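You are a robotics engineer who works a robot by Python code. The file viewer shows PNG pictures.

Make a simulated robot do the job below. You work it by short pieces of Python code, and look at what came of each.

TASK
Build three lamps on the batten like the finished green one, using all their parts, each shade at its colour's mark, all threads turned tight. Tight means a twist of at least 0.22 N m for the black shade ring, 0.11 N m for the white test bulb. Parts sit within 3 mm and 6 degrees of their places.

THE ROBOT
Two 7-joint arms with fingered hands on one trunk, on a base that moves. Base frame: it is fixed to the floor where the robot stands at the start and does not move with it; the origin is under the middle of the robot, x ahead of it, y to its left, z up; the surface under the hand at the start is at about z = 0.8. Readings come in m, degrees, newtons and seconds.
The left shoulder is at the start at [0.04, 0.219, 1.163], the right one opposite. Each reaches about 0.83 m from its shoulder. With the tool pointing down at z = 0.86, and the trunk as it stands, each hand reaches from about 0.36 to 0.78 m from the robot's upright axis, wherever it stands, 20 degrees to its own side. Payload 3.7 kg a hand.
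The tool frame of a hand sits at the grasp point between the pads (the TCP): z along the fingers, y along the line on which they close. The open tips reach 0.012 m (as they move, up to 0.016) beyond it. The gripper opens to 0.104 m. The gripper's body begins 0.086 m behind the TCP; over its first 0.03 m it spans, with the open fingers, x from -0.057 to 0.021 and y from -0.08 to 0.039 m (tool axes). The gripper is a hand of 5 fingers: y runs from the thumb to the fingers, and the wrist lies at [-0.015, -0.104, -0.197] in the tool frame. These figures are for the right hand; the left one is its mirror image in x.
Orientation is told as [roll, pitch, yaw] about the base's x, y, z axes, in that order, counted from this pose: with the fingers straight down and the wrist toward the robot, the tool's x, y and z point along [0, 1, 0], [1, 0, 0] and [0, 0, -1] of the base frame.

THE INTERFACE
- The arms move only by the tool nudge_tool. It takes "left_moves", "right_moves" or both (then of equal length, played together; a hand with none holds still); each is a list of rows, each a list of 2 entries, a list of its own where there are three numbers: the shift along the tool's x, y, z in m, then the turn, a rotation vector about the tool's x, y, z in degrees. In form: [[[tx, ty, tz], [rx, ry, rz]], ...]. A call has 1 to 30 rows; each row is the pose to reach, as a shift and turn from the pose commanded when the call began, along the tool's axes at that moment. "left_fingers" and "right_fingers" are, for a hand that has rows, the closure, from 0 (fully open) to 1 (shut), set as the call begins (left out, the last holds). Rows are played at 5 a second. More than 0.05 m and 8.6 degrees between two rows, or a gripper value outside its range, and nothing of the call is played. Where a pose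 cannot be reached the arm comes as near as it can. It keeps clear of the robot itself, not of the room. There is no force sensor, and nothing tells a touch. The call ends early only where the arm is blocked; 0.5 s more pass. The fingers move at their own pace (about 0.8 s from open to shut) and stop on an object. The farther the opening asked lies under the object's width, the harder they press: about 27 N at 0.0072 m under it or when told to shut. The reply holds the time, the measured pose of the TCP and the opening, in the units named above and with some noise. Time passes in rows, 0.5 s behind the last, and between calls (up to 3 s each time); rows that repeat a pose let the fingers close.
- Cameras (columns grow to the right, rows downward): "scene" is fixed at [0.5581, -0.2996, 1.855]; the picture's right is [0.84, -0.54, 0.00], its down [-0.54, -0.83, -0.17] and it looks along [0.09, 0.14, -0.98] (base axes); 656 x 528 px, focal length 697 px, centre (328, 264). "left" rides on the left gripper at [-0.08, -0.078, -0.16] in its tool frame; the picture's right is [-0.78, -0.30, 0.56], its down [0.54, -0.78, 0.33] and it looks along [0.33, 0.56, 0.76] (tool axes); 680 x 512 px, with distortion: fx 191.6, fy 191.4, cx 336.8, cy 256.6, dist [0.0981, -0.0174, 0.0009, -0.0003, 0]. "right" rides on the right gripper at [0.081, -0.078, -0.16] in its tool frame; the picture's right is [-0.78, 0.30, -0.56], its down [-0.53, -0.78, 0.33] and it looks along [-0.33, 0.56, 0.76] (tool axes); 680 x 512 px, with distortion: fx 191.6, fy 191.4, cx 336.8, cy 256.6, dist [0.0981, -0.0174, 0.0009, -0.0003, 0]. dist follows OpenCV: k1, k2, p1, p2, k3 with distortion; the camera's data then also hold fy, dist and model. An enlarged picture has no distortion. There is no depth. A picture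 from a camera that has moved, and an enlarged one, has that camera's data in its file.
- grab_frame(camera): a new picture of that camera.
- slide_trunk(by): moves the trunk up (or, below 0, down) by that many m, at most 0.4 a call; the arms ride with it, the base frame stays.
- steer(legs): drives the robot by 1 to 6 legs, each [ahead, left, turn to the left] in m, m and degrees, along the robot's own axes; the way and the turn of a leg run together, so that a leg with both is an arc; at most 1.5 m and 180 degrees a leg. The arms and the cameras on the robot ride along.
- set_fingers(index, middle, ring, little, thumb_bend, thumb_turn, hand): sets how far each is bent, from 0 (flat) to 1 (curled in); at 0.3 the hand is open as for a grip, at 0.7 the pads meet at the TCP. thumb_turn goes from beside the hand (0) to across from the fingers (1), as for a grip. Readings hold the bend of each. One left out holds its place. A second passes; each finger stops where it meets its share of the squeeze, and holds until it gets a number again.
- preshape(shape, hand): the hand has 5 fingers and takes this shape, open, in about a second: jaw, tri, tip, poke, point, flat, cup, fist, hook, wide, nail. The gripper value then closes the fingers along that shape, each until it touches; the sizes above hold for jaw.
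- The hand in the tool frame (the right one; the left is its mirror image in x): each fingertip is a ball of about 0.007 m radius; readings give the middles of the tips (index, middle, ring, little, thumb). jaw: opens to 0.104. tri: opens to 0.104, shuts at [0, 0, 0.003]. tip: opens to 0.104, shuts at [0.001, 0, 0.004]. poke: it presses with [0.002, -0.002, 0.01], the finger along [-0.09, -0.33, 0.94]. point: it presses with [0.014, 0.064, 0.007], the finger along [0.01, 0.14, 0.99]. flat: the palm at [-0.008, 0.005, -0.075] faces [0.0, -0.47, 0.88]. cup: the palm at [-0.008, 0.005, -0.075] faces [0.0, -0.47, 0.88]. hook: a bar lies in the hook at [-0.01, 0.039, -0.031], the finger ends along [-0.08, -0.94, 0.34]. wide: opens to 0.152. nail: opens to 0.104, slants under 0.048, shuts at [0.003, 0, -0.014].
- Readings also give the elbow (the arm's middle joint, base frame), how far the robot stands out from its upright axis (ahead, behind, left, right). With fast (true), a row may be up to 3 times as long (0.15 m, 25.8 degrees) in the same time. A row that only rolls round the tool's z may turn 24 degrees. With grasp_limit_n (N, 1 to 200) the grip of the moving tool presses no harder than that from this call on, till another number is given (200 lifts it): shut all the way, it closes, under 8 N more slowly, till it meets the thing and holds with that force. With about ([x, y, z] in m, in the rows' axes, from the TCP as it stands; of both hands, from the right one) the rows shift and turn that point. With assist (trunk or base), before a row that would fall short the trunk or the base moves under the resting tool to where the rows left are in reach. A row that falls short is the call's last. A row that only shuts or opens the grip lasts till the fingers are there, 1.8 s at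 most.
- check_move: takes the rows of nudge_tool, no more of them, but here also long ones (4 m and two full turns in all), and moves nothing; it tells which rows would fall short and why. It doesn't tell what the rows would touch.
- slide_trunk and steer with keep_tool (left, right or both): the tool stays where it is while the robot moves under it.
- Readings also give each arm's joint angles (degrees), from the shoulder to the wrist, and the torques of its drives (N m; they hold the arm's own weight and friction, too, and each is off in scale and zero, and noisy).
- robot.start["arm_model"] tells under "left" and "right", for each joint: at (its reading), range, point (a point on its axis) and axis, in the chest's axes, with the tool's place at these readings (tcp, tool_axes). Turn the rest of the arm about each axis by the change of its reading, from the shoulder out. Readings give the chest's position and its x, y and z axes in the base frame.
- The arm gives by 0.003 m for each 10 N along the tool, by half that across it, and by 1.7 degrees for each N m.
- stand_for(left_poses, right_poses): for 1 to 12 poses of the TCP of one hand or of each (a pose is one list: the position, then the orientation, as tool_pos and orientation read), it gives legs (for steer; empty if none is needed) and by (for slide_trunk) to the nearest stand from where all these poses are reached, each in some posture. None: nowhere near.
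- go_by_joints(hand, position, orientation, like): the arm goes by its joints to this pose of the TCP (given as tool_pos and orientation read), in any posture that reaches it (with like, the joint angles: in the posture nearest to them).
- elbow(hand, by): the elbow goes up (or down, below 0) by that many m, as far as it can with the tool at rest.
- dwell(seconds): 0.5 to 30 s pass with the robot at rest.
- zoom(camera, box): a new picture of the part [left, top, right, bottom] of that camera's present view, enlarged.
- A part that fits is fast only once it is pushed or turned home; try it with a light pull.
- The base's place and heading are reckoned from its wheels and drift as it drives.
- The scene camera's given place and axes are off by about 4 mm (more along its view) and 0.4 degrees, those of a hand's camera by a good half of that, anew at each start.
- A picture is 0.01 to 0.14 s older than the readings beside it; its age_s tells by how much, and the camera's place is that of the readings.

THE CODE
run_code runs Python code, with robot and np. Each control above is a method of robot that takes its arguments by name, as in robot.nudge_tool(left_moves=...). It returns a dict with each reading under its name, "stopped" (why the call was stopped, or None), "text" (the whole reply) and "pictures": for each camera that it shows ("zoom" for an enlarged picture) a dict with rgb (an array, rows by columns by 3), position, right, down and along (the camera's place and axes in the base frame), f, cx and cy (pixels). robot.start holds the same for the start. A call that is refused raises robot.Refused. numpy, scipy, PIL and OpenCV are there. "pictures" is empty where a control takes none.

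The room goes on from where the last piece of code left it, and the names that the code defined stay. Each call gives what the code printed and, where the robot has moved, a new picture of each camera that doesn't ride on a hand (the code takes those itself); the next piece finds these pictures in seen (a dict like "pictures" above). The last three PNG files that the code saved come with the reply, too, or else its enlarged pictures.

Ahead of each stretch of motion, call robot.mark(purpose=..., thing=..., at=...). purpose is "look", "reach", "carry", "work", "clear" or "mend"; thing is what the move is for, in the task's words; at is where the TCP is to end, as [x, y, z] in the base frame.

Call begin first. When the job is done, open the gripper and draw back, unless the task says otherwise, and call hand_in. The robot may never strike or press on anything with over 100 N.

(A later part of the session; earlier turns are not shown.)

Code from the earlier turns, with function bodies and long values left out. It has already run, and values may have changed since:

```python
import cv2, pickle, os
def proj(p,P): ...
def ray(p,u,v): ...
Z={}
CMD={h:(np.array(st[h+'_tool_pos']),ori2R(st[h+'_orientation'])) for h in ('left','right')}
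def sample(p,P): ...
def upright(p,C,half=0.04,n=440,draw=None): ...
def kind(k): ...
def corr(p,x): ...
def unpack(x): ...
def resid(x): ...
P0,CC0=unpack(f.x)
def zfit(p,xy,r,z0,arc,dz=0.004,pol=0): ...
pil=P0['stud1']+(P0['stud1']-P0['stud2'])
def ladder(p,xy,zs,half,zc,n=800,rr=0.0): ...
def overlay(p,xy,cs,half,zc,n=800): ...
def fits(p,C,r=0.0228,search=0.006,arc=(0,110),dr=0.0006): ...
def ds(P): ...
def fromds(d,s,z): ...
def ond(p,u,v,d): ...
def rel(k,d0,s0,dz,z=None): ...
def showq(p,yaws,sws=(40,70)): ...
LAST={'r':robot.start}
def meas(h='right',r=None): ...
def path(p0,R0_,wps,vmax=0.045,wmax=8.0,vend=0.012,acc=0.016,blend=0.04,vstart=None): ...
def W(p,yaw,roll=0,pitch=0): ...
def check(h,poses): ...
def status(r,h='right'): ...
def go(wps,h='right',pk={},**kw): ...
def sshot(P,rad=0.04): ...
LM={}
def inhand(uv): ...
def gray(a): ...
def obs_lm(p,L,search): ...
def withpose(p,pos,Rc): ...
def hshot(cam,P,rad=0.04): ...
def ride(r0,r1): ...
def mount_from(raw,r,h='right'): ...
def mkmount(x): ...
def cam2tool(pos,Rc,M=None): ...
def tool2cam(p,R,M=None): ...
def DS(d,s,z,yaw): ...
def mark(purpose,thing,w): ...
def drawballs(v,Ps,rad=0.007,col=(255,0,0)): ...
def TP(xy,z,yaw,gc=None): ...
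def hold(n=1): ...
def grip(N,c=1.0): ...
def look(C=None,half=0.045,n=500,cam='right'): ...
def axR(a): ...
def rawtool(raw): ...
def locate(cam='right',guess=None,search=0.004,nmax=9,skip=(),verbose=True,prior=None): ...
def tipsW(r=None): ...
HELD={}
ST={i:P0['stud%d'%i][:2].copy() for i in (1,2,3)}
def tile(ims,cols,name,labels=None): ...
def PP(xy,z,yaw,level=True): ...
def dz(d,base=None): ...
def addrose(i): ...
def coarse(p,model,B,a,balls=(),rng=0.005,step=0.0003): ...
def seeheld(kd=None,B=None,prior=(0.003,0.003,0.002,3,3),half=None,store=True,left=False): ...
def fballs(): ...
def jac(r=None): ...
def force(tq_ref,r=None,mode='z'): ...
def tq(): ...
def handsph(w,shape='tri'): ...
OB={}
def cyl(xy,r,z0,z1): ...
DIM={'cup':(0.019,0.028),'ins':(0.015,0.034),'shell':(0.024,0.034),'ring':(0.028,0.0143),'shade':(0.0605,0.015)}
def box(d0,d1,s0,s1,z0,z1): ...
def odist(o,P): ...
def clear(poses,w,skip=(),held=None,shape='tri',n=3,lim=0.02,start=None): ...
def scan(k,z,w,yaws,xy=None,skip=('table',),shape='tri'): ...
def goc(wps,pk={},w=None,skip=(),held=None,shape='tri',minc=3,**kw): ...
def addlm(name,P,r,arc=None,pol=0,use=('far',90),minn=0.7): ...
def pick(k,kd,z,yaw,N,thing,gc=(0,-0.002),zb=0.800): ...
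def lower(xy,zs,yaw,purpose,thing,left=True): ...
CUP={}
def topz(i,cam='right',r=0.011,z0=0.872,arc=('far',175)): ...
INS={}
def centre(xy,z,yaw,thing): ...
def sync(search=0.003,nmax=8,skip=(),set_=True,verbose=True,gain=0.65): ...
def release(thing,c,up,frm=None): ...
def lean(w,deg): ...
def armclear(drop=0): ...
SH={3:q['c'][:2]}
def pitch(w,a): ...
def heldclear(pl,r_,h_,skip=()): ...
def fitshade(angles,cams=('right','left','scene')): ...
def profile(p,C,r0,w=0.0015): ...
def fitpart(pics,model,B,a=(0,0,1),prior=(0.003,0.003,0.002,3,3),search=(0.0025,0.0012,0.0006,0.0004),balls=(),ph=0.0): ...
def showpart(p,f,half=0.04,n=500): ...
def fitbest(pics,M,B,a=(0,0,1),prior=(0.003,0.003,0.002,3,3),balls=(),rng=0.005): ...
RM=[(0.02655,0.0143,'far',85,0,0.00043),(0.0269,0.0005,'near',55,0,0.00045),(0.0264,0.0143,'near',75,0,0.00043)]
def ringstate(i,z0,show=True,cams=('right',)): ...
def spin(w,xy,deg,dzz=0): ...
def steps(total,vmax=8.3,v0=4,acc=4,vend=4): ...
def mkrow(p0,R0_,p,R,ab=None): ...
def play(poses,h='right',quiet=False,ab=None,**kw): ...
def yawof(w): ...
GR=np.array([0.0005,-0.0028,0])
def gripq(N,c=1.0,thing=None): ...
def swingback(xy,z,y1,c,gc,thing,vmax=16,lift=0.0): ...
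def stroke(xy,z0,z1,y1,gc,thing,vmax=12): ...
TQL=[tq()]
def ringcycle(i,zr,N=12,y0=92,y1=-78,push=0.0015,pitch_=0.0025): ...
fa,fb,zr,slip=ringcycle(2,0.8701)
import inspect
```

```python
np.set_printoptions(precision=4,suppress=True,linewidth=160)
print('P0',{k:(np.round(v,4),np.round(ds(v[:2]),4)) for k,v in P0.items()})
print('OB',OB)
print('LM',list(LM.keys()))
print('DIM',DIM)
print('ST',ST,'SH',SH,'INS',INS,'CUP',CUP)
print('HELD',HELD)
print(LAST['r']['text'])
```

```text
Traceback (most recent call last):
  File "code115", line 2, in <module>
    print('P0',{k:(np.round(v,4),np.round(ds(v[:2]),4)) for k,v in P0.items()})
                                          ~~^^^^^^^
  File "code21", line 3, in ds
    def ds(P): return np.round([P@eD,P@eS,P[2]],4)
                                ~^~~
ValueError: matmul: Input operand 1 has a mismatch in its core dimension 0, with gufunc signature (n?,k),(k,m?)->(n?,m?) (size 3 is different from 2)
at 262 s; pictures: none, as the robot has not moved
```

```python
print('P0',{k:(np.round(v,4),ds(np.r_[v[:2],0])[:2]) for k,v in P0.items()})
print('OB',OB)
print('LM',list(LM.keys()))
print('DIM',DIM)
print('ST',ST,'SH',SH,'INS',INS,'CUP',CUP)
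print('HELD',HELD)
print(LAST['r']['text'])
```

```text
P0 {'blue': (array([ 0.4728, -0.1392,  0.8022]), array([ 0.4162, -0.264 ])), 'cupA': (array([ 0.5413, -0.2272,  0.8272]), array([ 0.4578, -0.3675])), 'cupB': (array([ 0.585 , -0.2925,  0.8272]), array([ 0.4818, -0.4423])), 'cupC': (array([ 0.9495, -0.3522,  0.8272]), array([ 0.8158, -0.6001])), 'insA': (array([ 0.4119, -0.0447,  0.8342]), array([ 0.3837, -0.1564])), 'insB': (array([ 0.6091, -0.3699,  0.8342]), array([ 0.4836, -0.5234])), 'insC': (array([ 0.6289, -0.4438,  0.8342]), array([ 0.4824, -0.5998])), 'red': (array([ 0.5102, -0.3833,  0.8022]), array([ 0.3849, -0.509 ])), 'ringA': (array([0.3995, 0.0284, 0.8143]), array([ 0.3919, -0.0827])), 'ringB': (array([ 0.4673, -0.2702,  0.8143]), array([ 0.3748, -0.3884])), 'ringC': (array([0.8065, 0.1423, 0.8143]), array([ 0.8145, -0.0853])), 'rose1': (array([ 0.8697, -0.0774,  0.812 ]), array([ 0.8147, -0.3139])), 'rose2': (array([ 0.8894, -0.179 ,  0.812 ]), array([ 0.8057, -0.417 ])), 'rose3': (array([ 0.9205, -0.2737,  0.812 ]), array([ 0.8095, -0.5166])), 'shellA': (array([ 0.5805, -0.0917,  0.8331]), array([ 0.5328, -0.248 ])), 'shellB': (array([ 0.6193, -0.2072,  0.8331]), array([ 0.5383, -0.3697])), 'shellC': (array([0.8532, 0.0228, 0.8331]), array([ 0.8265, -0.213 ])), 'stud1': (array([ 0.7363, -0.0588,  0.8464]), array([ 0.6917, -0.2594])), 'stud2': (array([ 0.777 , -0.201 ,  0.8464]), array([ 0.6916, -0.4072])), 'stud3': (array([ 0.8178, -0.3432,  0.8464]), array([ 0.6917, -0.5551])), 'yellow': (array([0.5292, 0.0022, 0.802 ]), array([ 0.5094, -0.1436])), 'bulb1': (array([ 0.6487, -0.2969,  0.8581]), array([ 0.5419, -0.4641])), 'bulb2': (array([ 0.669 , -0.368 ,  0.8583]), array([ 0.5418, -0.538 ])), 'bulb3': (array([ 0.6893, -0.4391,  0.8583]), array([ 0.5418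, -0.612 ])), 'pbulb': (array([0.6959, 0.0834, 0.9247]), array([ 0.692 , -0.1115]))}
OB {'blue': [('c', array([ 0.4728, -0.1392]), 0.0605, 0.8, 0.8150000000000001)], 'insA': [('c', array([ 0.4119, -0.0447]), 0.015, 0.8, 0.8340000000000001)], 'red': [('c', array([ 0.5102, -0.3833]), 0.0605, 0.8, 0.8150000000000001)], 'ringA': [('c', array([0.3995, 0.0284]), 0.028, 0.8, 0.8143)], 'ringB': [('c', array([ 0.4673, -0.2702]), 0.028, 0.8, 0.8143)], 'shellA': [('c', array([ 0.5805, -0.0917]), 0.024, 0.8, 0.8340000000000001)], 'bulb1': [('s', array([ 0.6487, -0.2969,  0.8581]), 0.0226), ('c', array([ 0.6487, -0.2969]), 0.014, 0.8, 0.85)], 'bulb2': [('s', array([ 0.669 , -0.368 ,  0.8583]), 0.0226), ('c', array([ 0.669, -0.368]), 0.014, 0.8, 0.85)], 'bulb3': [('s', array([ 0.6893, -0.4391,  0.8583]), 0.0226), ('c', array([ 0.6893, -0.4391]), 0.014, 0.8, 0.85)], 'pilot': [('s', array([0.6959, 0.0834, 0.9247]), 0.0226), ('c', array([0.6957, 0.0833]), 0.0605, 0.876, 0.881), ('c', array([0.6957, 0.0833]), 0.04, 0.868, 0.877), ('c', array([0.6957, 0.0833]), 0.028, 0.82, 0.882), ('c', array([0.6957, 0.0833]), 0.02, 0.82, 0.91)], 'batten': [('b', array([ 0.617, -0.632,  0.8  ]), array([ 0.734, -0.034,  0.82 ]))], 'rack': [('b', array([ 0.521, -0.635,  0.8  ]), array([ 0.563, -0.44 ,  0.817]))], 'wall': [('b', array([ 0.8855, -3.    ,  0.    ]), array([2, 3, 3]))], 'shelf': [('b', array([ 0.757, -0.503,  1.144]), array([ 0.9  , -0.164,  1.2  ])), ('b', array([ 0.86 , -0.475,  1.087]), array([ 0.9  , -0.455,  1.15 ])), ('b', array([ 0.86 , -0.213,  1.087]), array([ 0.9  , -0.195,  1.15 ]))], 'table': [('b', array([ 0.305, -0.66 ,  0.7  ]), array([0.9, 1. , 0.8]))], 'L1': [('c', array([ 0.7363, -0.0588]), 0.028, 0.82, 0.83), ('c', array([ 0.7363, -0.0588]), 0.005, 0.82, 0.849), ('c', array([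 0.7363, -0.0588]), 0.019, 0.83, 0.86)], 'L2': [('c', array([ 0.777, -0.201]), 0.028, 0.82, 0.83), ('c', array([ 0.777, -0.201]), 0.005, 0.82, 0.849), ('c', array([ 0.777, -0.201]), 0.019, 0.83, 0.86), ('c', array([ 0.777, -0.201]), 0.015, 0.83, 0.871), ('c', array([ 0.777, -0.201]), 0.025, 0.86, 0.866), ('c', array([ 0.777, -0.201]), 0.0195, 0.86, 0.894), ('c', array([ 0.777, -0.201]), 0.0605, 0.876, 0.881), ('c', array([ 0.777, -0.201]), 0.046, 0.868, 0.875)], 'L3': [('c', array([ 0.8178, -0.3432]), 0.028, 0.82, 0.83), ('c', array([ 0.8178, -0.3432]), 0.005, 0.82, 0.849), ('c', array([ 0.8178, -0.3432]), 0.019, 0.83, 0.86), ('c', array([ 0.8178, -0.3432]), 0.015, 0.83, 0.871), ('c', array([ 0.8178, -0.3432]), 0.025, 0.86, 0.866), ('c', array([ 0.8178, -0.3432]), 0.0195, 0.86, 0.894)]}
LM ['blue', 'insA', 'red', 'shellA', 'bulb1', 'bulb2', 'bulb3', 'pbulb', 'labP', 'lab1', 'lab2', 'lab3', 'screwR', 'r1', 'r3', 's3']
DIM {'cup': (0.019, 0.028), 'ins': (0.015, 0.034), 'shell': (0.025, 0.034), 'ring': (0.0275, 0.0143), 'shade': (0.0605, 0.015)}
ST {1: array([ 0.7363, -0.0588]), 2: array([ 0.777, -0.201]), 3: array([ 0.8178, -0.3432])} SH {3: array([ 0.8179, -0.3431]), 2: array([ 0.7772, -0.2009]), 0: array([0.6959, 0.0834])} INS {2: array([ 0.7771, -0.2006]), 3: array([ 0.8182, -0.343 ])} CUP {1: array([ 0.7359, -0.0587]), 2: array([ 0.7774, -0.2004]), 3: array([ 0.8178, -0.3435])}
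HELD {'kind': 'ring', 'B': array([ 0.0025, -0.0028,  0.0156]), 'a': array([ 0.0188,  0.0175, -0.9997])}
time: 262.5
left_tool_pos: [0.3032, 0.3521, 1.0288]
left_orientation: [-0.1, 0.1, -54.2]
left_opening: 0.1035
left_shape: jaw
left_bend: [0.3, 0.3, 0.3, 0.3, 0.3, 0.97]
left_fingertips: [[-0.0059, 0.0582, 0.0027], [0.0111, 0.0594, 0.0041], [0.0281, 0.0597, 0.0], [0.0432, 0.057, -0.0195], [0.0007, -0.0585, 0.0014]]
left_joint angles: [94.2, 117.0, -76.6, 135.5, 129.3, -79.1, -50.0]
left_joint torques: [0.67, -0.72, 3.66, -1.82, 0.6, 0.71, 0.18]
left_elbow: [-0.0298, 0.4424, 1.1569]
right_tool_pos: [0.7787, -0.2032, 0.8828]
right_orientation: [-0.1, -0.2, -62.0]
right_opening: 0.044
right_shape: tri
right_bend: [0.54, 0.55, 1.0, 1.0, 0.52, 1.0]
right_fingertips: [[0.0089, 0.0272, 0.0043], [-0.0086, 0.0271, 0.0038], [-0.025, -0.0044, -0.0648], [-0.0373, -0.0062, -0.0704], [-0.0008, -0.0337, 0.0027]]
right_joint angles: [75.8, 46.7, -84.5, 94.1, 48.9, -106.9, 121.7]
right_joint torques: [15.53, 4.0, 5.34, -0.98, -1.43, -0.9, 0.3]
right_elbow: [0.5661, -0.3713, 1.1048]
right joints allow a turn about the tool's z of: [70.0, -260.0]
trunk travel left (down, up): [-0.4, 0.071]
robot x, y, heading: [0.1939, -0.0257, 15.9]
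stands out: [0.546, 0.346, 0.576, 0.504]
chest position: [0.1934, -0.0227, 1.1615]
chest axes: [[0.9618, 0.2736, -0.0005], [-0.2736, 0.9618, -0.0011], [0.0002, 0.0012, 1.0]]
at 262 s; pictures: none, as the robot has not moved
```

```python
fa,fb,zr,slip=ringcycle(2,0.8686,N=12,push=0.001)
print(zr)
```

```text
true [ 0.7768 -0.1982  0.8849] [ -0.04   0.17 107.72] minus cmd mm [-0.06 -0.18  1.5 ] deg [-0.15 -0.09 -0.27]
ring z 0.8690 phase 22.2 off [-0.32 -0.16] tilt [-0.38 -0.58] inl 0.77 n 142
t=270.3 right pos [ 0.7774 -0.2036  0.8839] ori [ -0.2  -0.3 -62.2] err mm [-0.7 -0.1  1.5] deg [-0.41 -0.01 -0.19] open 0.0445 q [76.6, 46.6, -85.8, 93.9, 49.7, -106.4, 122.3] chest z 1.16 
[[0.0091, 0.0283, 0.0034], [-0.009, 0.0275, 0.004], [-0.0248, -0.0047, -0.0645], [-0.0368, -0.0063, -0.07], [-0.0007, -0.0337, 0.0028]]
true [ 0.7787 -0.2028  0.8833] [ -0.19  -0.29 -62.03] minus cmd mm [0.58 0.69 0.89] deg [-0.39 -0.01 -0.02]
tq open [14.36  3.12  4.76 -0.14  0.88 -0.11  0.09] end [16.46  4.15  4.75 -1.38 -1.55 -0.97  0.34]
ring z 0.8656 phase 9.4 off [-0.02  0.1 ] tilt [-0.14  0.12] inl 0.92 n 105
slip (mod 25.7) 2.9
0.868
at 270 s; pictures: scene, a.png
```

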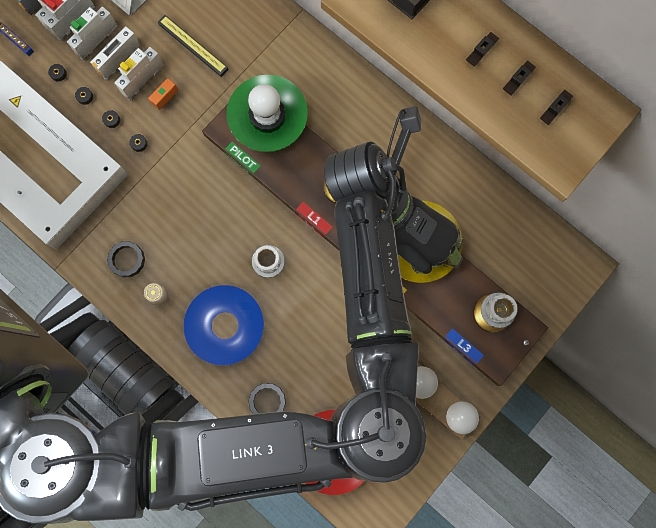

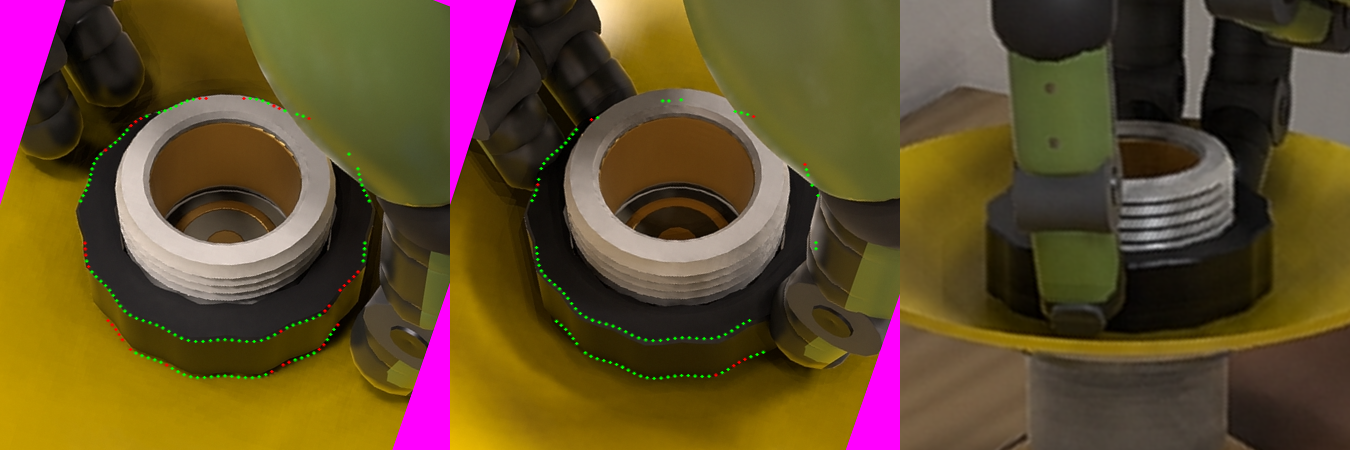

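```python
locate('left',search=0.002,skip=('blue',))
zL2=hshot('left',np.r_[SH[2],0.875],0.065); zP=hshot('left',np.r_[SH[0],0.875],0.065)
print(RM)
ims=[upright(zL2,np.r_[SH[2],0.875],0.04,700)['rgb'],upright(zP,np.r_[SH[0],0.875],0.04,700)['rgb']]
tile(ims,2,'a.png')
print('shell top right cam',topz(2,'right',0.01343,0.893))
```

```text
locate left bulb2:0.0 shift [-0.1  0.   0. ] [-0.03 -0.09 -0.08] sd 1.32
[(0.02655, 0.0143, 'far', 85, 0, 0.00043), (0.0269, 0.0005, 'near', 55, 0, 0.00045), (0.0264, 0.0143, 'near', 75, 0, 0.00043)]
shell top right cam (np.float64(0.8911), np.float64(0.2))
at 270 s; pictures: a.png
```

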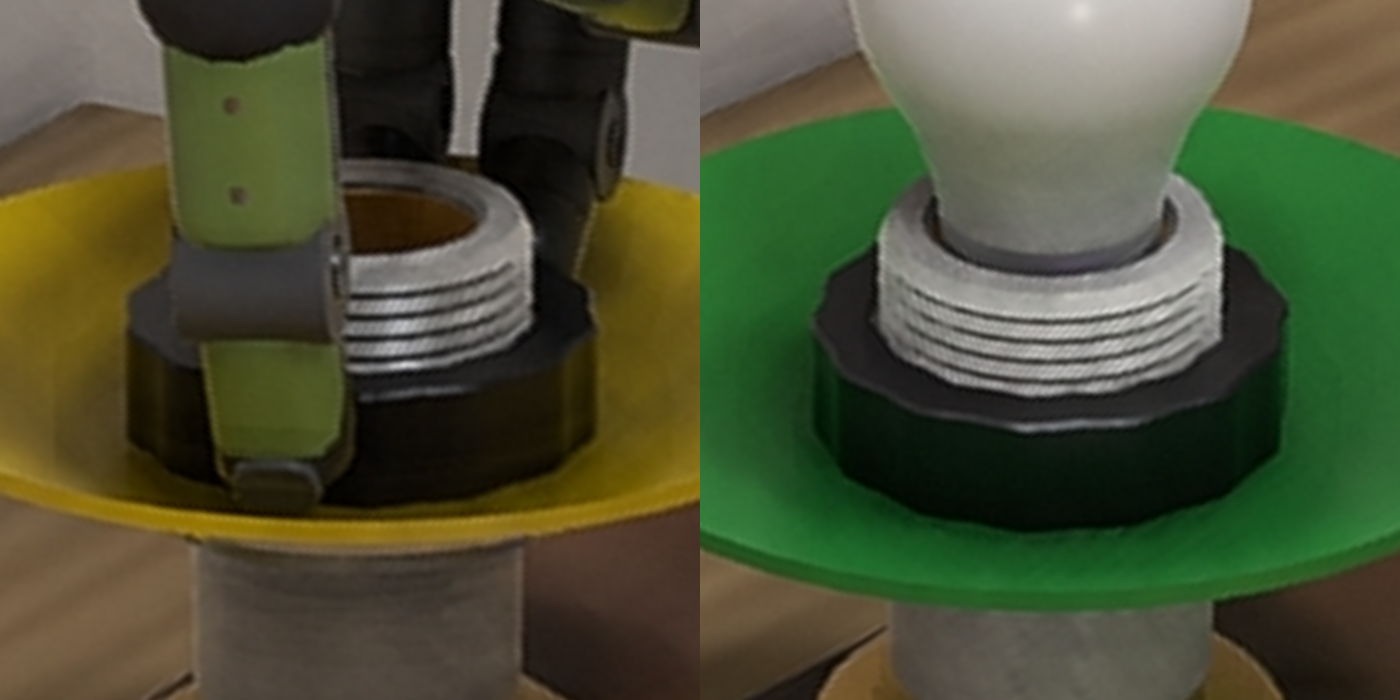

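```python
locate('left',search=0.006,skip=('blue',))
print(np.array(TQL))
o=robot.grab_frame(camera='right'); print([k for k in o.keys()]); print(o['text'][:600])
```

```text
locate left insA:0.4 pbulb:0.1 labP:0.4 shellA:0.9 lab1:0.2 bulb1:0.5 bulb2:0.3 bulb3:0.2 shift [-1.1 -2.7 -1.2] [-0.12 -0.09 -0.29] sd 0.59
[[14.26  4.55  3.78 -1.05 -0.8  -1.26  0.03]
 [14.16  4.23  4.52 -1.   -1.   -0.95  0.21]
 [15.21  2.31  4.95 -0.45 -0.59 -0.76  0.12]
 [15.53  4.    5.34 -0.98 -1.43 -0.9   0.3 ]
 [16.46  4.15  4.75 -1.38 -1.55 -0.97  0.34]]
['stopped', 'text', 'taken', 'pictures']
taken
at 270 s; pictures: 1296_zoom.png, 1297_zoom.png, 1298_zoom.png
```

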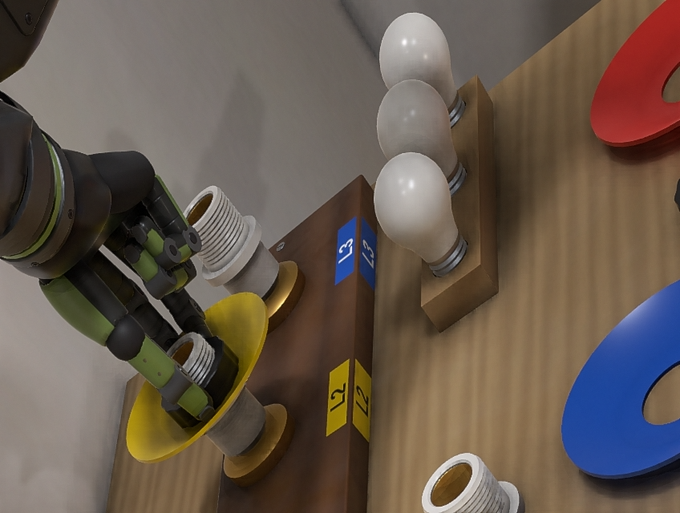

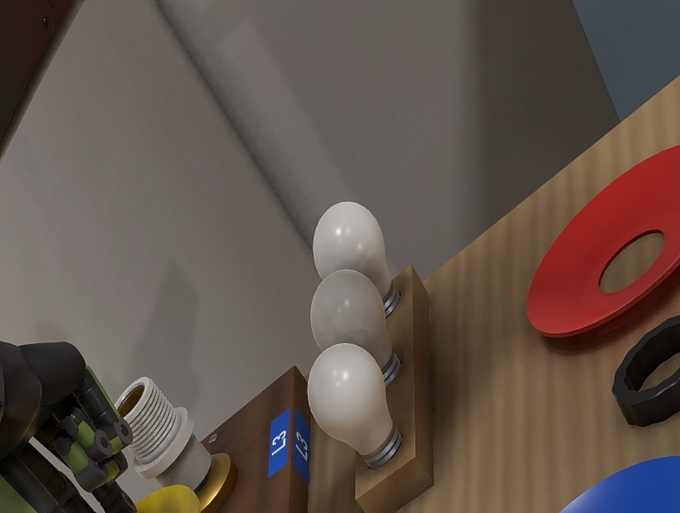

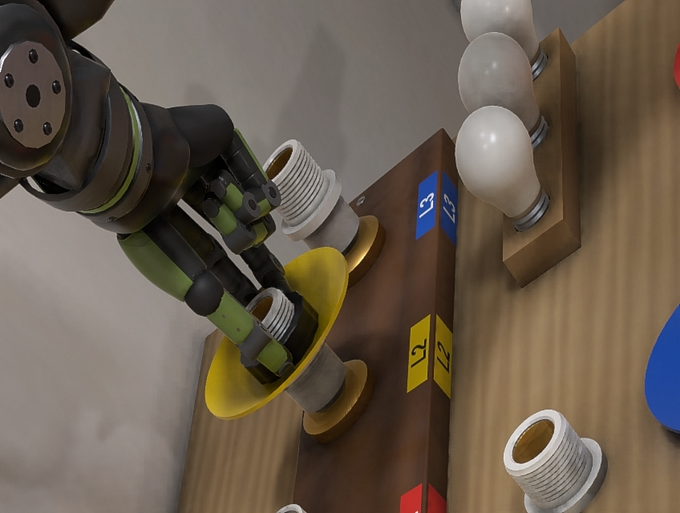

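```python
def lshot(i,z=0.878,half=0.036,n=700):
    C=np.r_[SH[i],z]; return upright(hshot('left',C,0.06),C,half,n)['rgb']
def turnon(i,da,push=0.0,thing=None):
    b=CMD['right']; rows=[spin(b,SH[i],a,-push*a/da) for a in steps(da,vmax=6,v0=4,acc=2,vend=3)]
    ab=b[1].T@(np.r_[SH[i],b[0][2]]-b[0]); ab[2]=0
    c_=check('right',rows); assert 'every row' in c_,c_
    mark('work',thing or 'black shade ring on L%d'%i,rows[-1]); return play(rows,ab=ab)
A0=lshot(2)
r=turnon(2,-12); print(r['right_fingertips'],tq())
A1=lshot(2)
sync(set_=False,nmax=6,skip=('blue',))
fc=ringstate(2,0.8675)
tile([A0,A1,fc['ims'][0]],3,'a.png')
```

```text
t=271.2 right pos [ 0.7773 -0.2035  0.8841] ori [  0.1  -0.2 -74.3] err mm [-0.3  0.1  1.7] deg [-0.23 -0.19 -0.29] open 0.0442 q [77.9, 43.2, -87.1, 88.2, 54.4, -110.3, 131.8] chest z 1.162 
[[0.008, 0.0271, 0.0043], [-0.009, 0.0275, 0.004], [-0.0256, -0.0056, -0.0662], [-0.0368, -0.005, -0.0709], [-0.0006, -0.0336, 0.0033]] [16.91  3.36  4.78 -1.48 -1.83 -0.94  0.41]
locate right s3:0.1 shift [-0.3  0.4  0.2] [-0.03 -0.02 -0.  ] sd 1.07
true [ 0.7783 -0.2044  0.8828] [  0.18  -0.26 -74.12] minus cmd mm [ 0.68 -0.76  0.42] deg [-0.26 -0.28 -0.1 ]
ring z 0.8674 phase 23.0 off [-0.07 -0.1 ] tilt [-0.08 -0.04] inl 0.93 n 110
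at 271 s; pictures: scene, a.png
```

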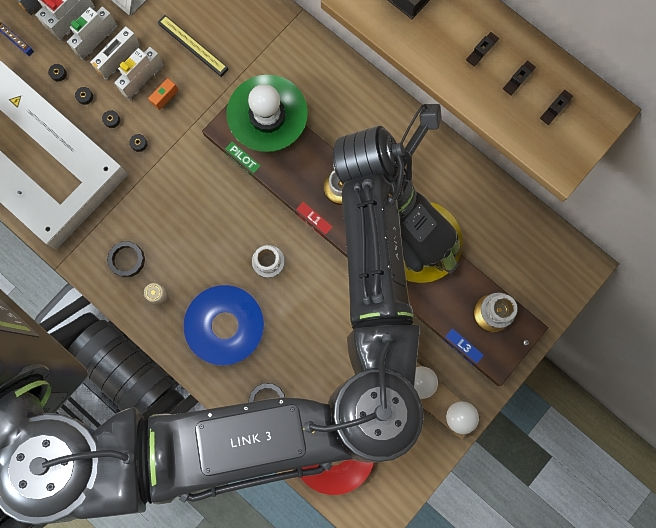

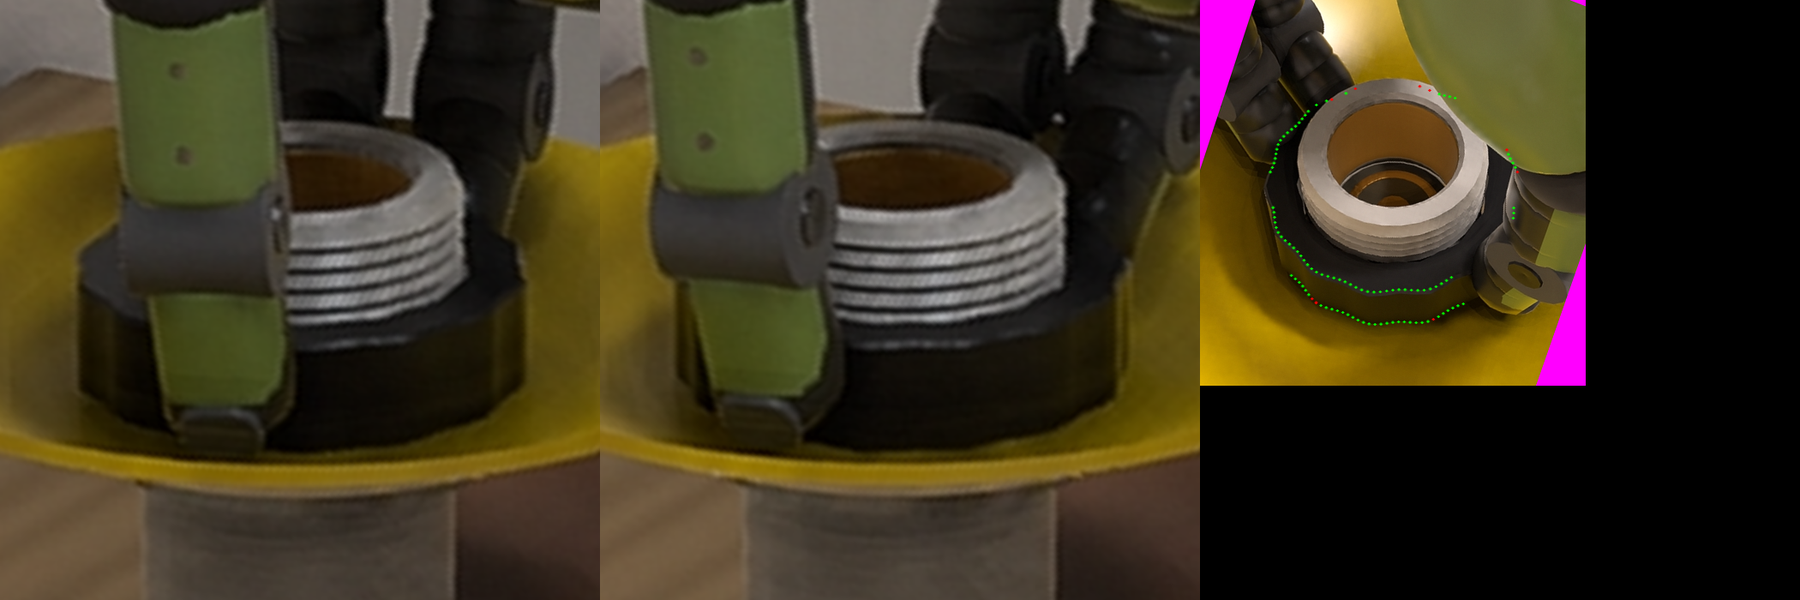

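```python
def sideview(cam,xy,z0,z1,r,half=60,n=500,res=0.00003):
    """unwrap the near side of a cylinder of radius r: rows=z, cols=angle"""
    p=hshot(cam,np.r_[xy,(z0+z1)/2],0.04); v=p['position'][:2]-xy; a0=np.arctan2(v[1],v[0])
    an=a0+np.radians(np.linspace(-half,half,n)); zz=np.arange(z1,z0,-res)
    A,Zz=np.meshgrid(an,zz); P=np.stack([xy[0]+r*np.cos(A),xy[1]+r*np.sin(A),Zz],-1).reshape(-1,3)
    uv=proj(p,P).reshape(A.shape+(2,)).astype(np.float32)
    return cv2.remap(p['rgb'],uv[...,0],uv[...,1],cv2.INTER_CUBIC),zz
ims=[]
for i in (2,0):
    for r_ in (0.0195,0.0268):
        im,zz=sideview('left',SH[i],0.864,0.897,r_,n=380,res=0.00004); im=np.clip(255*(im/255.)**0.6,0,255).astype(np.uint8).copy()
        for z_ in np.arange(0.866,0.897,0.002):
            y=int((0.897-z_)/0.00004); cv2.line(im,(0,y),(14,y),(255,0,0),1); cv2.putText(im,'%.0f'%((z_-0.8)*1000),(16,y+4),0,0.4,(255,0,0),1)
        ims.append(im)
from PIL import Image
Image.fromarray(np.hstack(ims)).save('a.png')
```

```text
at 271 s; pictures: a.png
```

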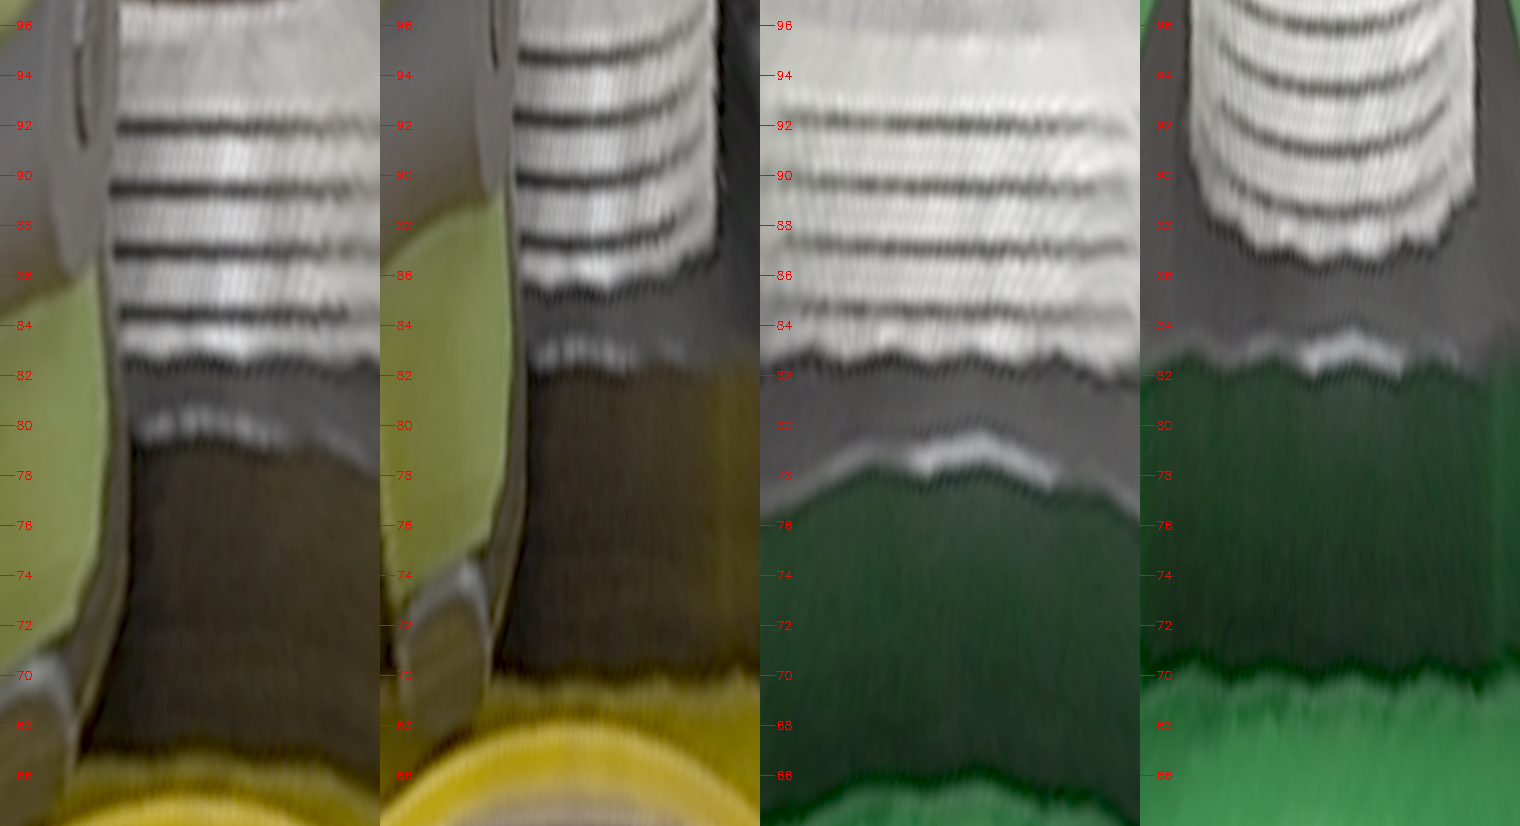

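```python
b=CMD['right']
for da in (-12,-24,-36,-48):
    w=spin(b,SH[2],da); Wp=w[0]+w[1]@Z['right']['wt']
    print(da,check('right',[spin(b,SH[2],a) for a in steps(da,vmax=8)]),clear([w],0.055,skip=('L2','table'),lim=0.04),'wrist',ds(Wp))
print(armclear())
```

```text
-12 every row is in reach {'shelf': 36} wrist [ 0.6981 -0.3046  1.0797]
-24 every row is in reach {'shelf': 23} wrist [ 0.7192 -0.3082  1.0797]
-36 every row is in reach {'shelf': 15} wrist [ 0.7392 -0.316   1.0797]
-48 every row is in reach {'shelf': 12} wrist [ 0.7571 -0.3279  1.0797]
(array([ 0.5754, -0.355 ,  1.1123]), {})
at 271 s; pictures: scene
```

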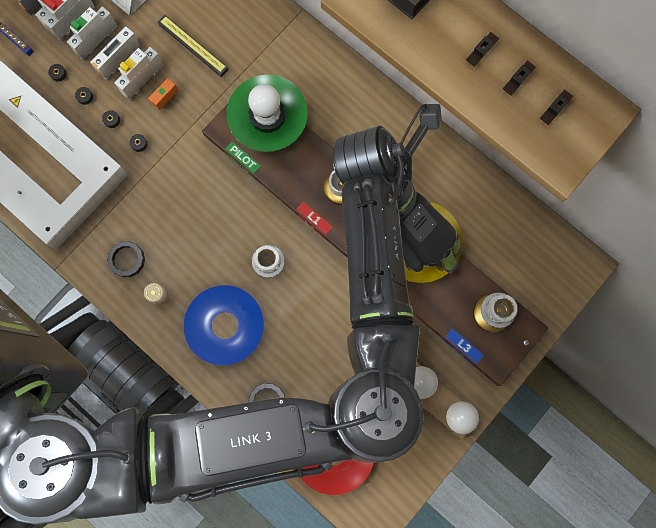

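```python
thing='black shade ring on L2'
swingback(SH[2],0.868+0.0150,10,0.37,GR,thing,lift=0.0012); sync(verbose=True,nmax=6,skip=('blue',))
fa=ringstate(2,0.868); t_open=tq()
gripq(12,thing=thing); z=CMD['right'][0][2]; t_g=tq()
r=stroke(SH[2],z-0.0003,z-0.0006,-64,GR,thing); print(r['right_fingertips']); sync(set_=False,nmax=6,skip=('blue',)); TQL.append(tq()); print(t_open,t_g,tq())
fb=ringstate(2,0.8677)
print('slip',(fb['ph']-fa['ph']+74+12.86)%25.714-12.86)
A0=lshot(2)
tile(fa['ims']+fb['ims']+[A0],3,'a.png')
```

```text
locate right lab2:0.2 lab1:0.1 lab3:0.4 r3:0.6 shift [ 0.4 -1.2 -0.5] [0.06 0.05 0.02] sd 0.36
true [ 0.782  -0.2016  0.8849] [ 0.07 -0.77 26.14] minus cmd mm [ 2.02 -1.46  1.86] deg [ 0.4  -0.66  0.16]
ring z 0.8683 phase 23.3 off [-0.01 -0.07] tilt [-0.07  0.04] inl 0.88 n 113
t=277.6 right pos [ 0.7775 -0.2056  0.8834] ori [ -0.5  -0.4 -47.8] err mm [-0.7 -0.8 -0.2] deg [-0.42  0.33  0.21] open 0.0425 q [80.3, 51.3, -91.9, 100.3, 48.2, -97.5, 113.5] chest z 1.1606 
[[0.0102, 0.0267, 0.0047], [-0.0082, 0.0248, 0.0036], [-0.0248, -0.0041, -0.0653], [-0.0368, -0.0056, -0.0701], [-0.002, -0.0347, 0.0028]]
locate right  shift [0. 0. 0.] [0. 0. 0.] sd 1.1
true [ 0.7785 -0.2054  0.8809] [ -0.34  -0.42 -47.54] minus cmd mm [ 0.33 -0.6  -2.68] deg [-0.33  0.2   0.47]
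[10.26  1.17  5.07 -0.42 -0.14  0.56  0.04] [12.27  1.8   5.77 -0.29 -0.11  0.63  0.11] [14.96  0.95  5.12 -0.42 -0.2  -0.49  0.32]
ring z 0.8658 phase 11.1 off [0.03 0.12] tilt [-0.02  0.13] inl 0.94 n 126
slip 10.352993402010028
at 278 s; pictures: scene, a.png
```

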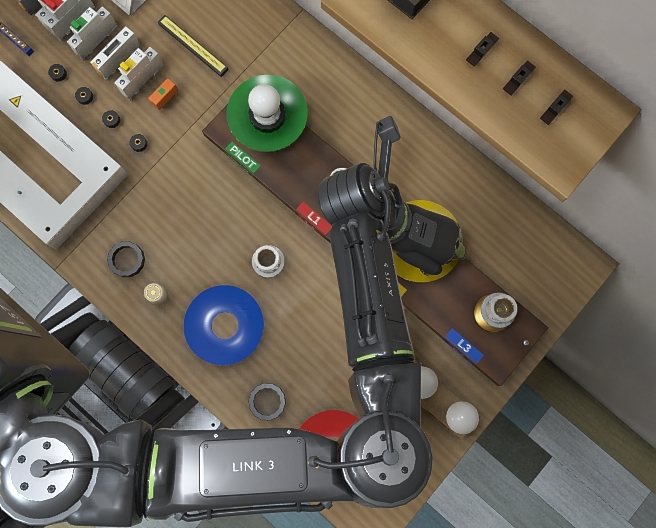

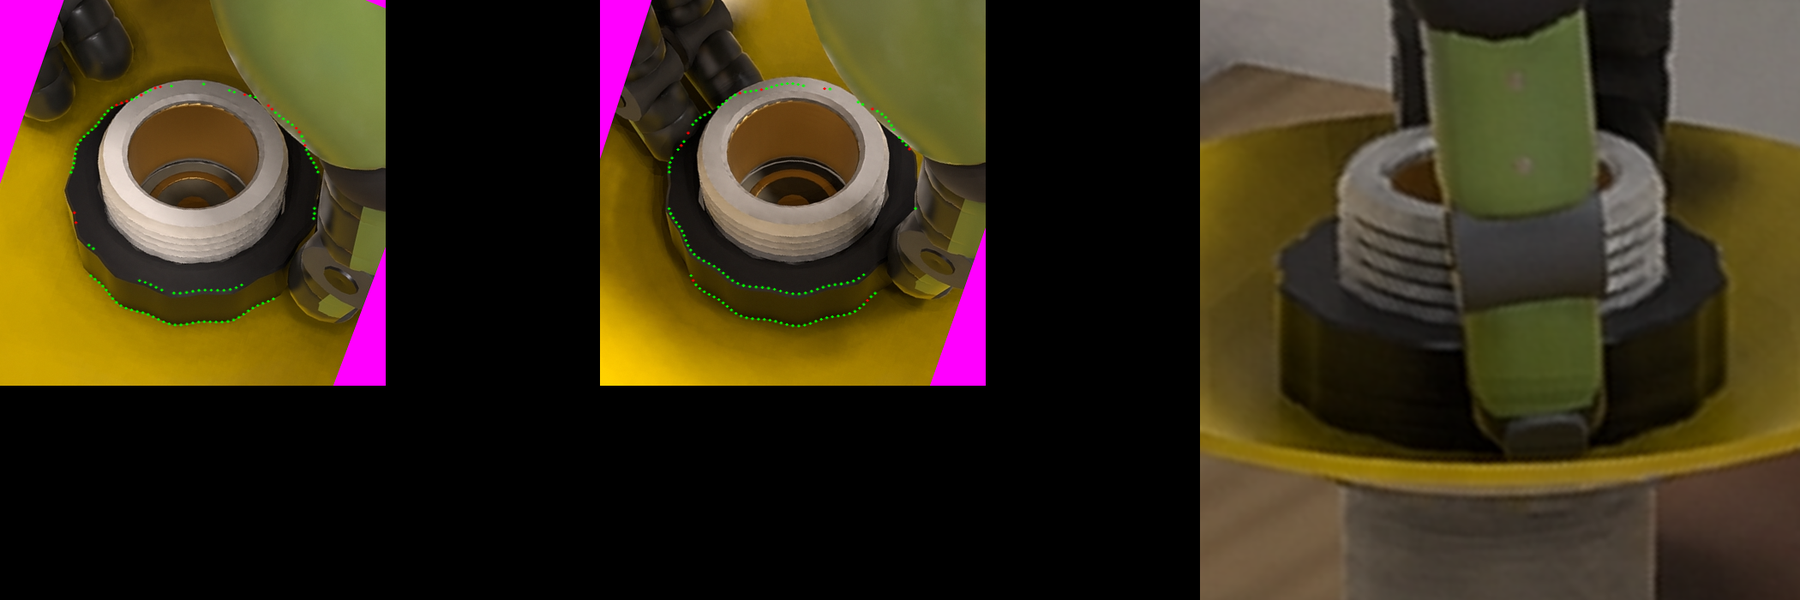

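```python
r=turnon(2,-12); print(r['right_fingertips'],tq())
A1=lshot(2)
sync(set_=False,nmax=6,skip=('blue',))
fc=ringstate(2,0.8665)
print('turned',(fc['ph']-fb['ph']+12.86)%25.714-12.86)
tile([A0,A1,fc['ims'][0]],3,'a.png')
```

```text
t=278.7 right pos [ 0.7764 -0.2072  0.8821] ori [ -0.7  -0.4 -59.5] err mm [-0.9 -2.3 -1.5] deg [-0.45  0.58  0.51] open 0.0426 q [80.7, 47.7, -91.9, 95.6, 52.0, -103.2, 122.2] chest z 1.1604 
[[0.0089, 0.0274, 0.0039], [-0.0082, 0.0248, 0.0036], [-0.0248, -0.0041, -0.0653], [-0.0368, -0.0056, -0.0701], [-0.0039, -0.0342, 0.0031]] [15.6   0.03  5.62 -0.56 -0.86  0.01  0.82]
locate right  shift [0. 0. 0.] [0. 0. 0.] sd 1.1
true [ 0.7764 -0.2069  0.8813] [ -0.47  -0.41 -59.27] minus cmd mm [-0.91 -1.97 -2.32] deg [-0.34  0.38  0.74]
ring z 0.8666 phase 5.3 off [-0.11  0.11] tilt [0.   0.09] inl 0.87 n 134
turned -5.7540115928715725
at 279 s; pictures: scene, a.png
```

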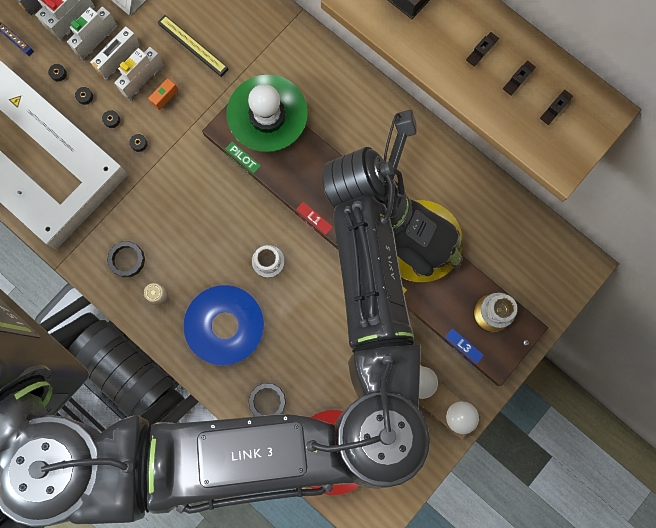

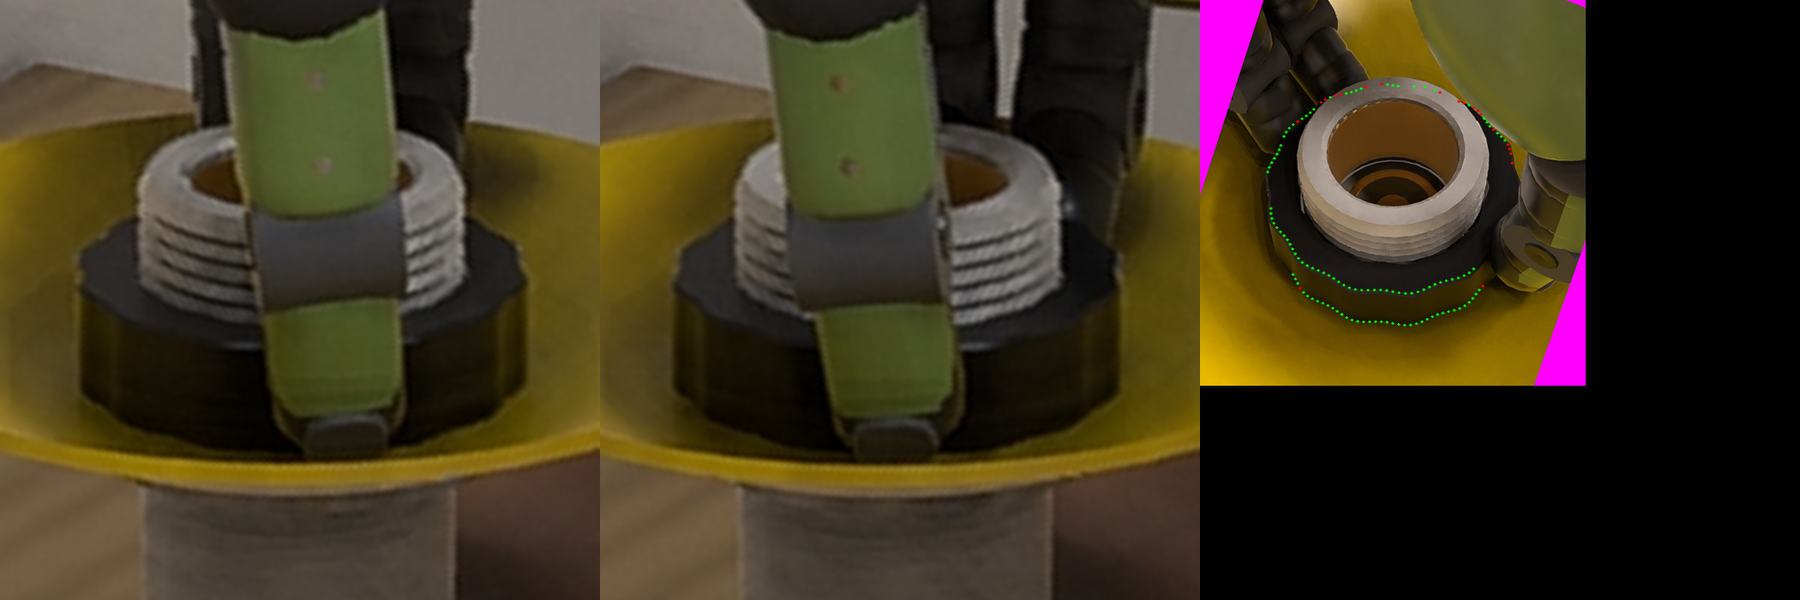

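```python
def wrench(tq_ref,r=None,C=None):
    r=r or LAST['r']; J=jac(r); d=np.array(r['right_joint torques'])-tq_ref; w=1/np.array([.6,.6,.35,.3,.18,.14,.09])
    A=np.vstack([J.T*w[:,None],np.diag([1/30,1/30,1/30,1/0.25,1/0.25,1/3.])]); b=np.r_[d*w,np.zeros(6)]
    x=np.linalg.lstsq(A,b,rcond=None)[0]; sd=np.sqrt(np.diag(np.linalg.inv(A.T@A)))
    print('hand exerts F',np.round(x[:3],1),'M',np.round(x[3:],2),'sd Mz %.2f'%sd[5]); return x
print(jac(LAST['r']).shape)
wrench(np.array([15.53,4.,5.34,-0.98,-1.43,-0.9,0.3])); wrench(np.array([16.46,4.15,4.75,-1.38,-1.55,-0.97,0.34])); wrench(np.array([14.16,4.23,4.52,-1.,-1.,-0.95,0.21]))
```

```text
(6, 7)
hand exerts F [ 3.3  6.3 -2.5] M [-0.24  0.17 -0.73] sd Mz 0.16
hand exerts F [ 2.6  7.1 -2.1] M [-0.19  0.14 -0.69] sd Mz 0.16
hand exerts F [ 4.2  6.6 -0.2] M [-0.29  0.13 -0.75] sd Mz 0.16
at 279 s; pictures: none, as the robot has not moved
```

```python
OB['L2'].append(('c',ST[2].copy(),0.0275,0.868,0.8825))
scan('bulb1',0.8620,0.075,[-75,-60,-45,-30,-15,0,15,30,45,60])
for z in (0.965,0.945,0.935,0.929):
    print(z,{y:clear([TP(SH[2],z,y,gc=GR)],0.07,skip=('L2','table'),lim=0.04).get('shelf') for y in (-80,-70,-60,-50,-40,50,60,70,80,90,100)})
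print(LM['bulb1'],LM['pbulb'])
```

```text
bulb1 -75 margin [-9, -5, 3] q4 126 {'bulb2': -7}
bulb1 -60 margin [0, 4, 12] q4 130 {'bulb2': 1}
bulb1 -45 margin [10, 11, 11] q4 132 {'bulb2': 13}
bulb1 -30 margin [10, 10, 10] q4 133 {}
bulb1 -15 margin [12, 12, 12] q4 131 {}
bulb1 0 margin [16, 16, 16] q4 127 {}
bulb1 15 margin [20, 20, 20] q4 123 {}
bulb1 30 margin [26, 26, 26] q4 117 {}
bulb1 45 margin [21, 32, 32] q4 111 {}
bulb1 60 margin [15, 32, 38] q4 105 {'bulb2': 9}
0.965 {-80: -18, -70: -11, -60: 8, -50: 28, -40: None, 50: None, 60: None, 70: 33, 80: 16, 90: -2, 100: -20}
0.945 {-80: 2, -70: 5, -60: 17, -50: 34, -40: None, 50: None, 60: None, 70: 33, 80: 16, 90: -2, 100: -20}
0.935 {-80: 12, -70: 14, -60: 24, -50: 40, -40: None, 50: None, 60: None, 70: 34, 80: 17, 90: -1, 100: -18}
0.929 {-80: 18, -70: 20, -60: 29, -50: None, -40: None, 50: None, 60: None, 70: 35, 80: 18, 90: 1, 100: -15}
{'t': 's', 'P': array([ 0.6487, -0.2969,  0.8581]), 'r': 0.0224} {'t': 's', 'P': array([0.6959, 0.0834, 0.9247]), 'r': 0.0224}
at 279 s; pictures: none, as the robot has not moved
```

```python
ims=[look(np.r_[P0['bulb1'][:2],0.845],0.045,700,'left')[1]['rgb'],look(np.r_[SH[0],0.912],0.045,700,'left')[1]['rgb']]
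tile(ims,2,'a.png')
```

```text
at 279 s; pictures: a.png
```

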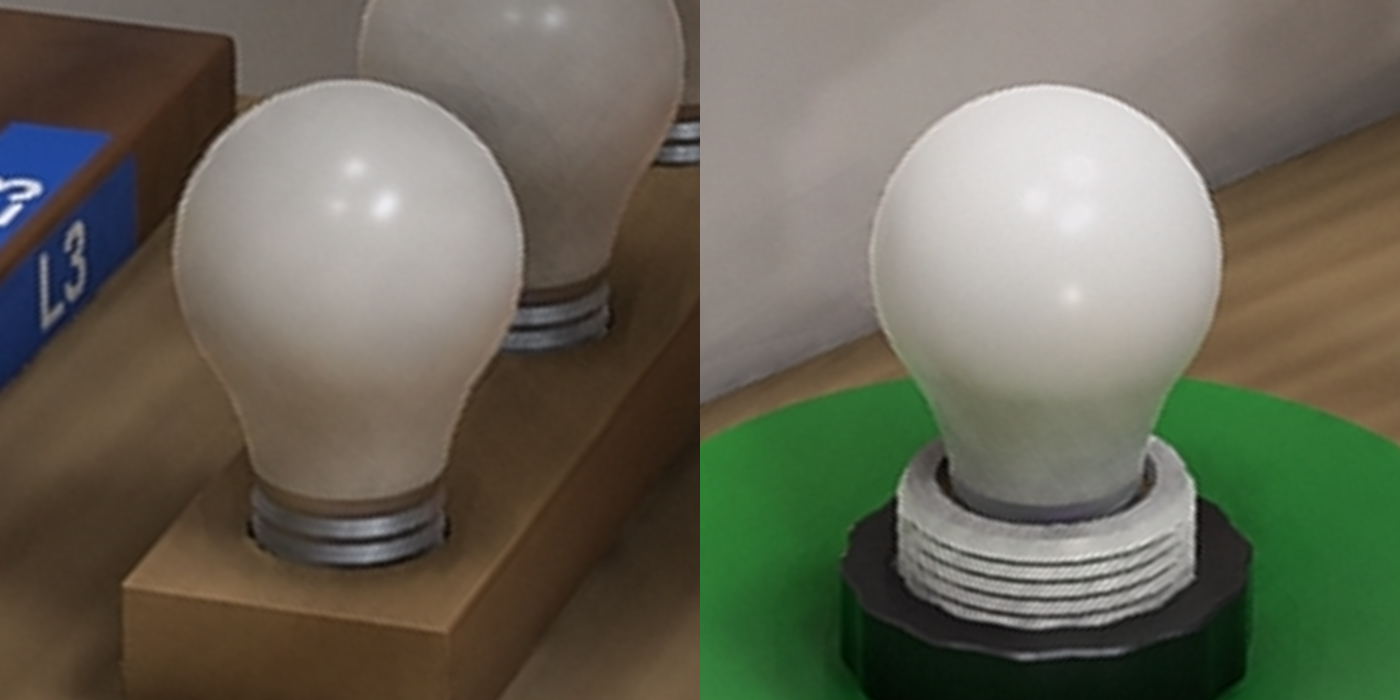

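```python
GB=np.array([0.0003,-0.0024,0])
b=CMD['right']; up=dz(0.034,b)
hov=TP(P0['bulb1'],0.889,20,gc=GB); hi=TP(P0['bulb1'],0.922,20,gc=GB)
mark('clear','black shade ring on L2',up)
play([b],fingers=0.37,quiet=True)
mark('reach','white test bulb',hov)
goc([up,hi,hov],pk=dict(vstart=0.008,vend=0.008,blend=0.022),w=0.066,skip=('table','L2'))
sync(skip=('blue',))
z=hshot('right',P0['bulb1'],0.035); f=fits(z,P0['bulb1'],0.0224,search=0.003,dr=0); o,d=ray(f['pic'],*f['uvc']); print('bulb1 seen',o+d*f['D']-P0['bulb1'],f['rms'])
tile([look(P0['bulb1'],0.06,600)[1]['rgb'],look(np.r_[SH[2],0.875],0.065,600,'left')[1]['rgb']],2,'a.png')
```

```text
rows 17 clear {'bulb1': 16}
t=284.6 right pos [ 0.6518 -0.2955  0.8883] ori [-0.1  0.  35.4] err mm [ 1.   0.3 -0.7] deg [-0.08 -0.06 -0.59] open 0.0676 q [76.6, 99.1, -93.9, 122.9, 77.1, -37.8, 8.1] chest z 1.1606 
locate right bulb1:0.2 shellA:0.3 bulb3:0.3 lab2:0.5 lab1:0.3 labP:0.1 shift [ 0.5 -0.9 -0.3] [-0.04 -0.02 -0.01] sd 0.27
true [ 0.6524 -0.2953  0.8879] [-0.11 -0.01 35.73] minus cmd mm [ 1.58  0.43 -1.12] deg [-0.08 -0.07 -0.25]
bulb1 seen [ 0. -0.  0.] 3.9355786480163816e-05
at 285 s; pictures: scene, a.png
```

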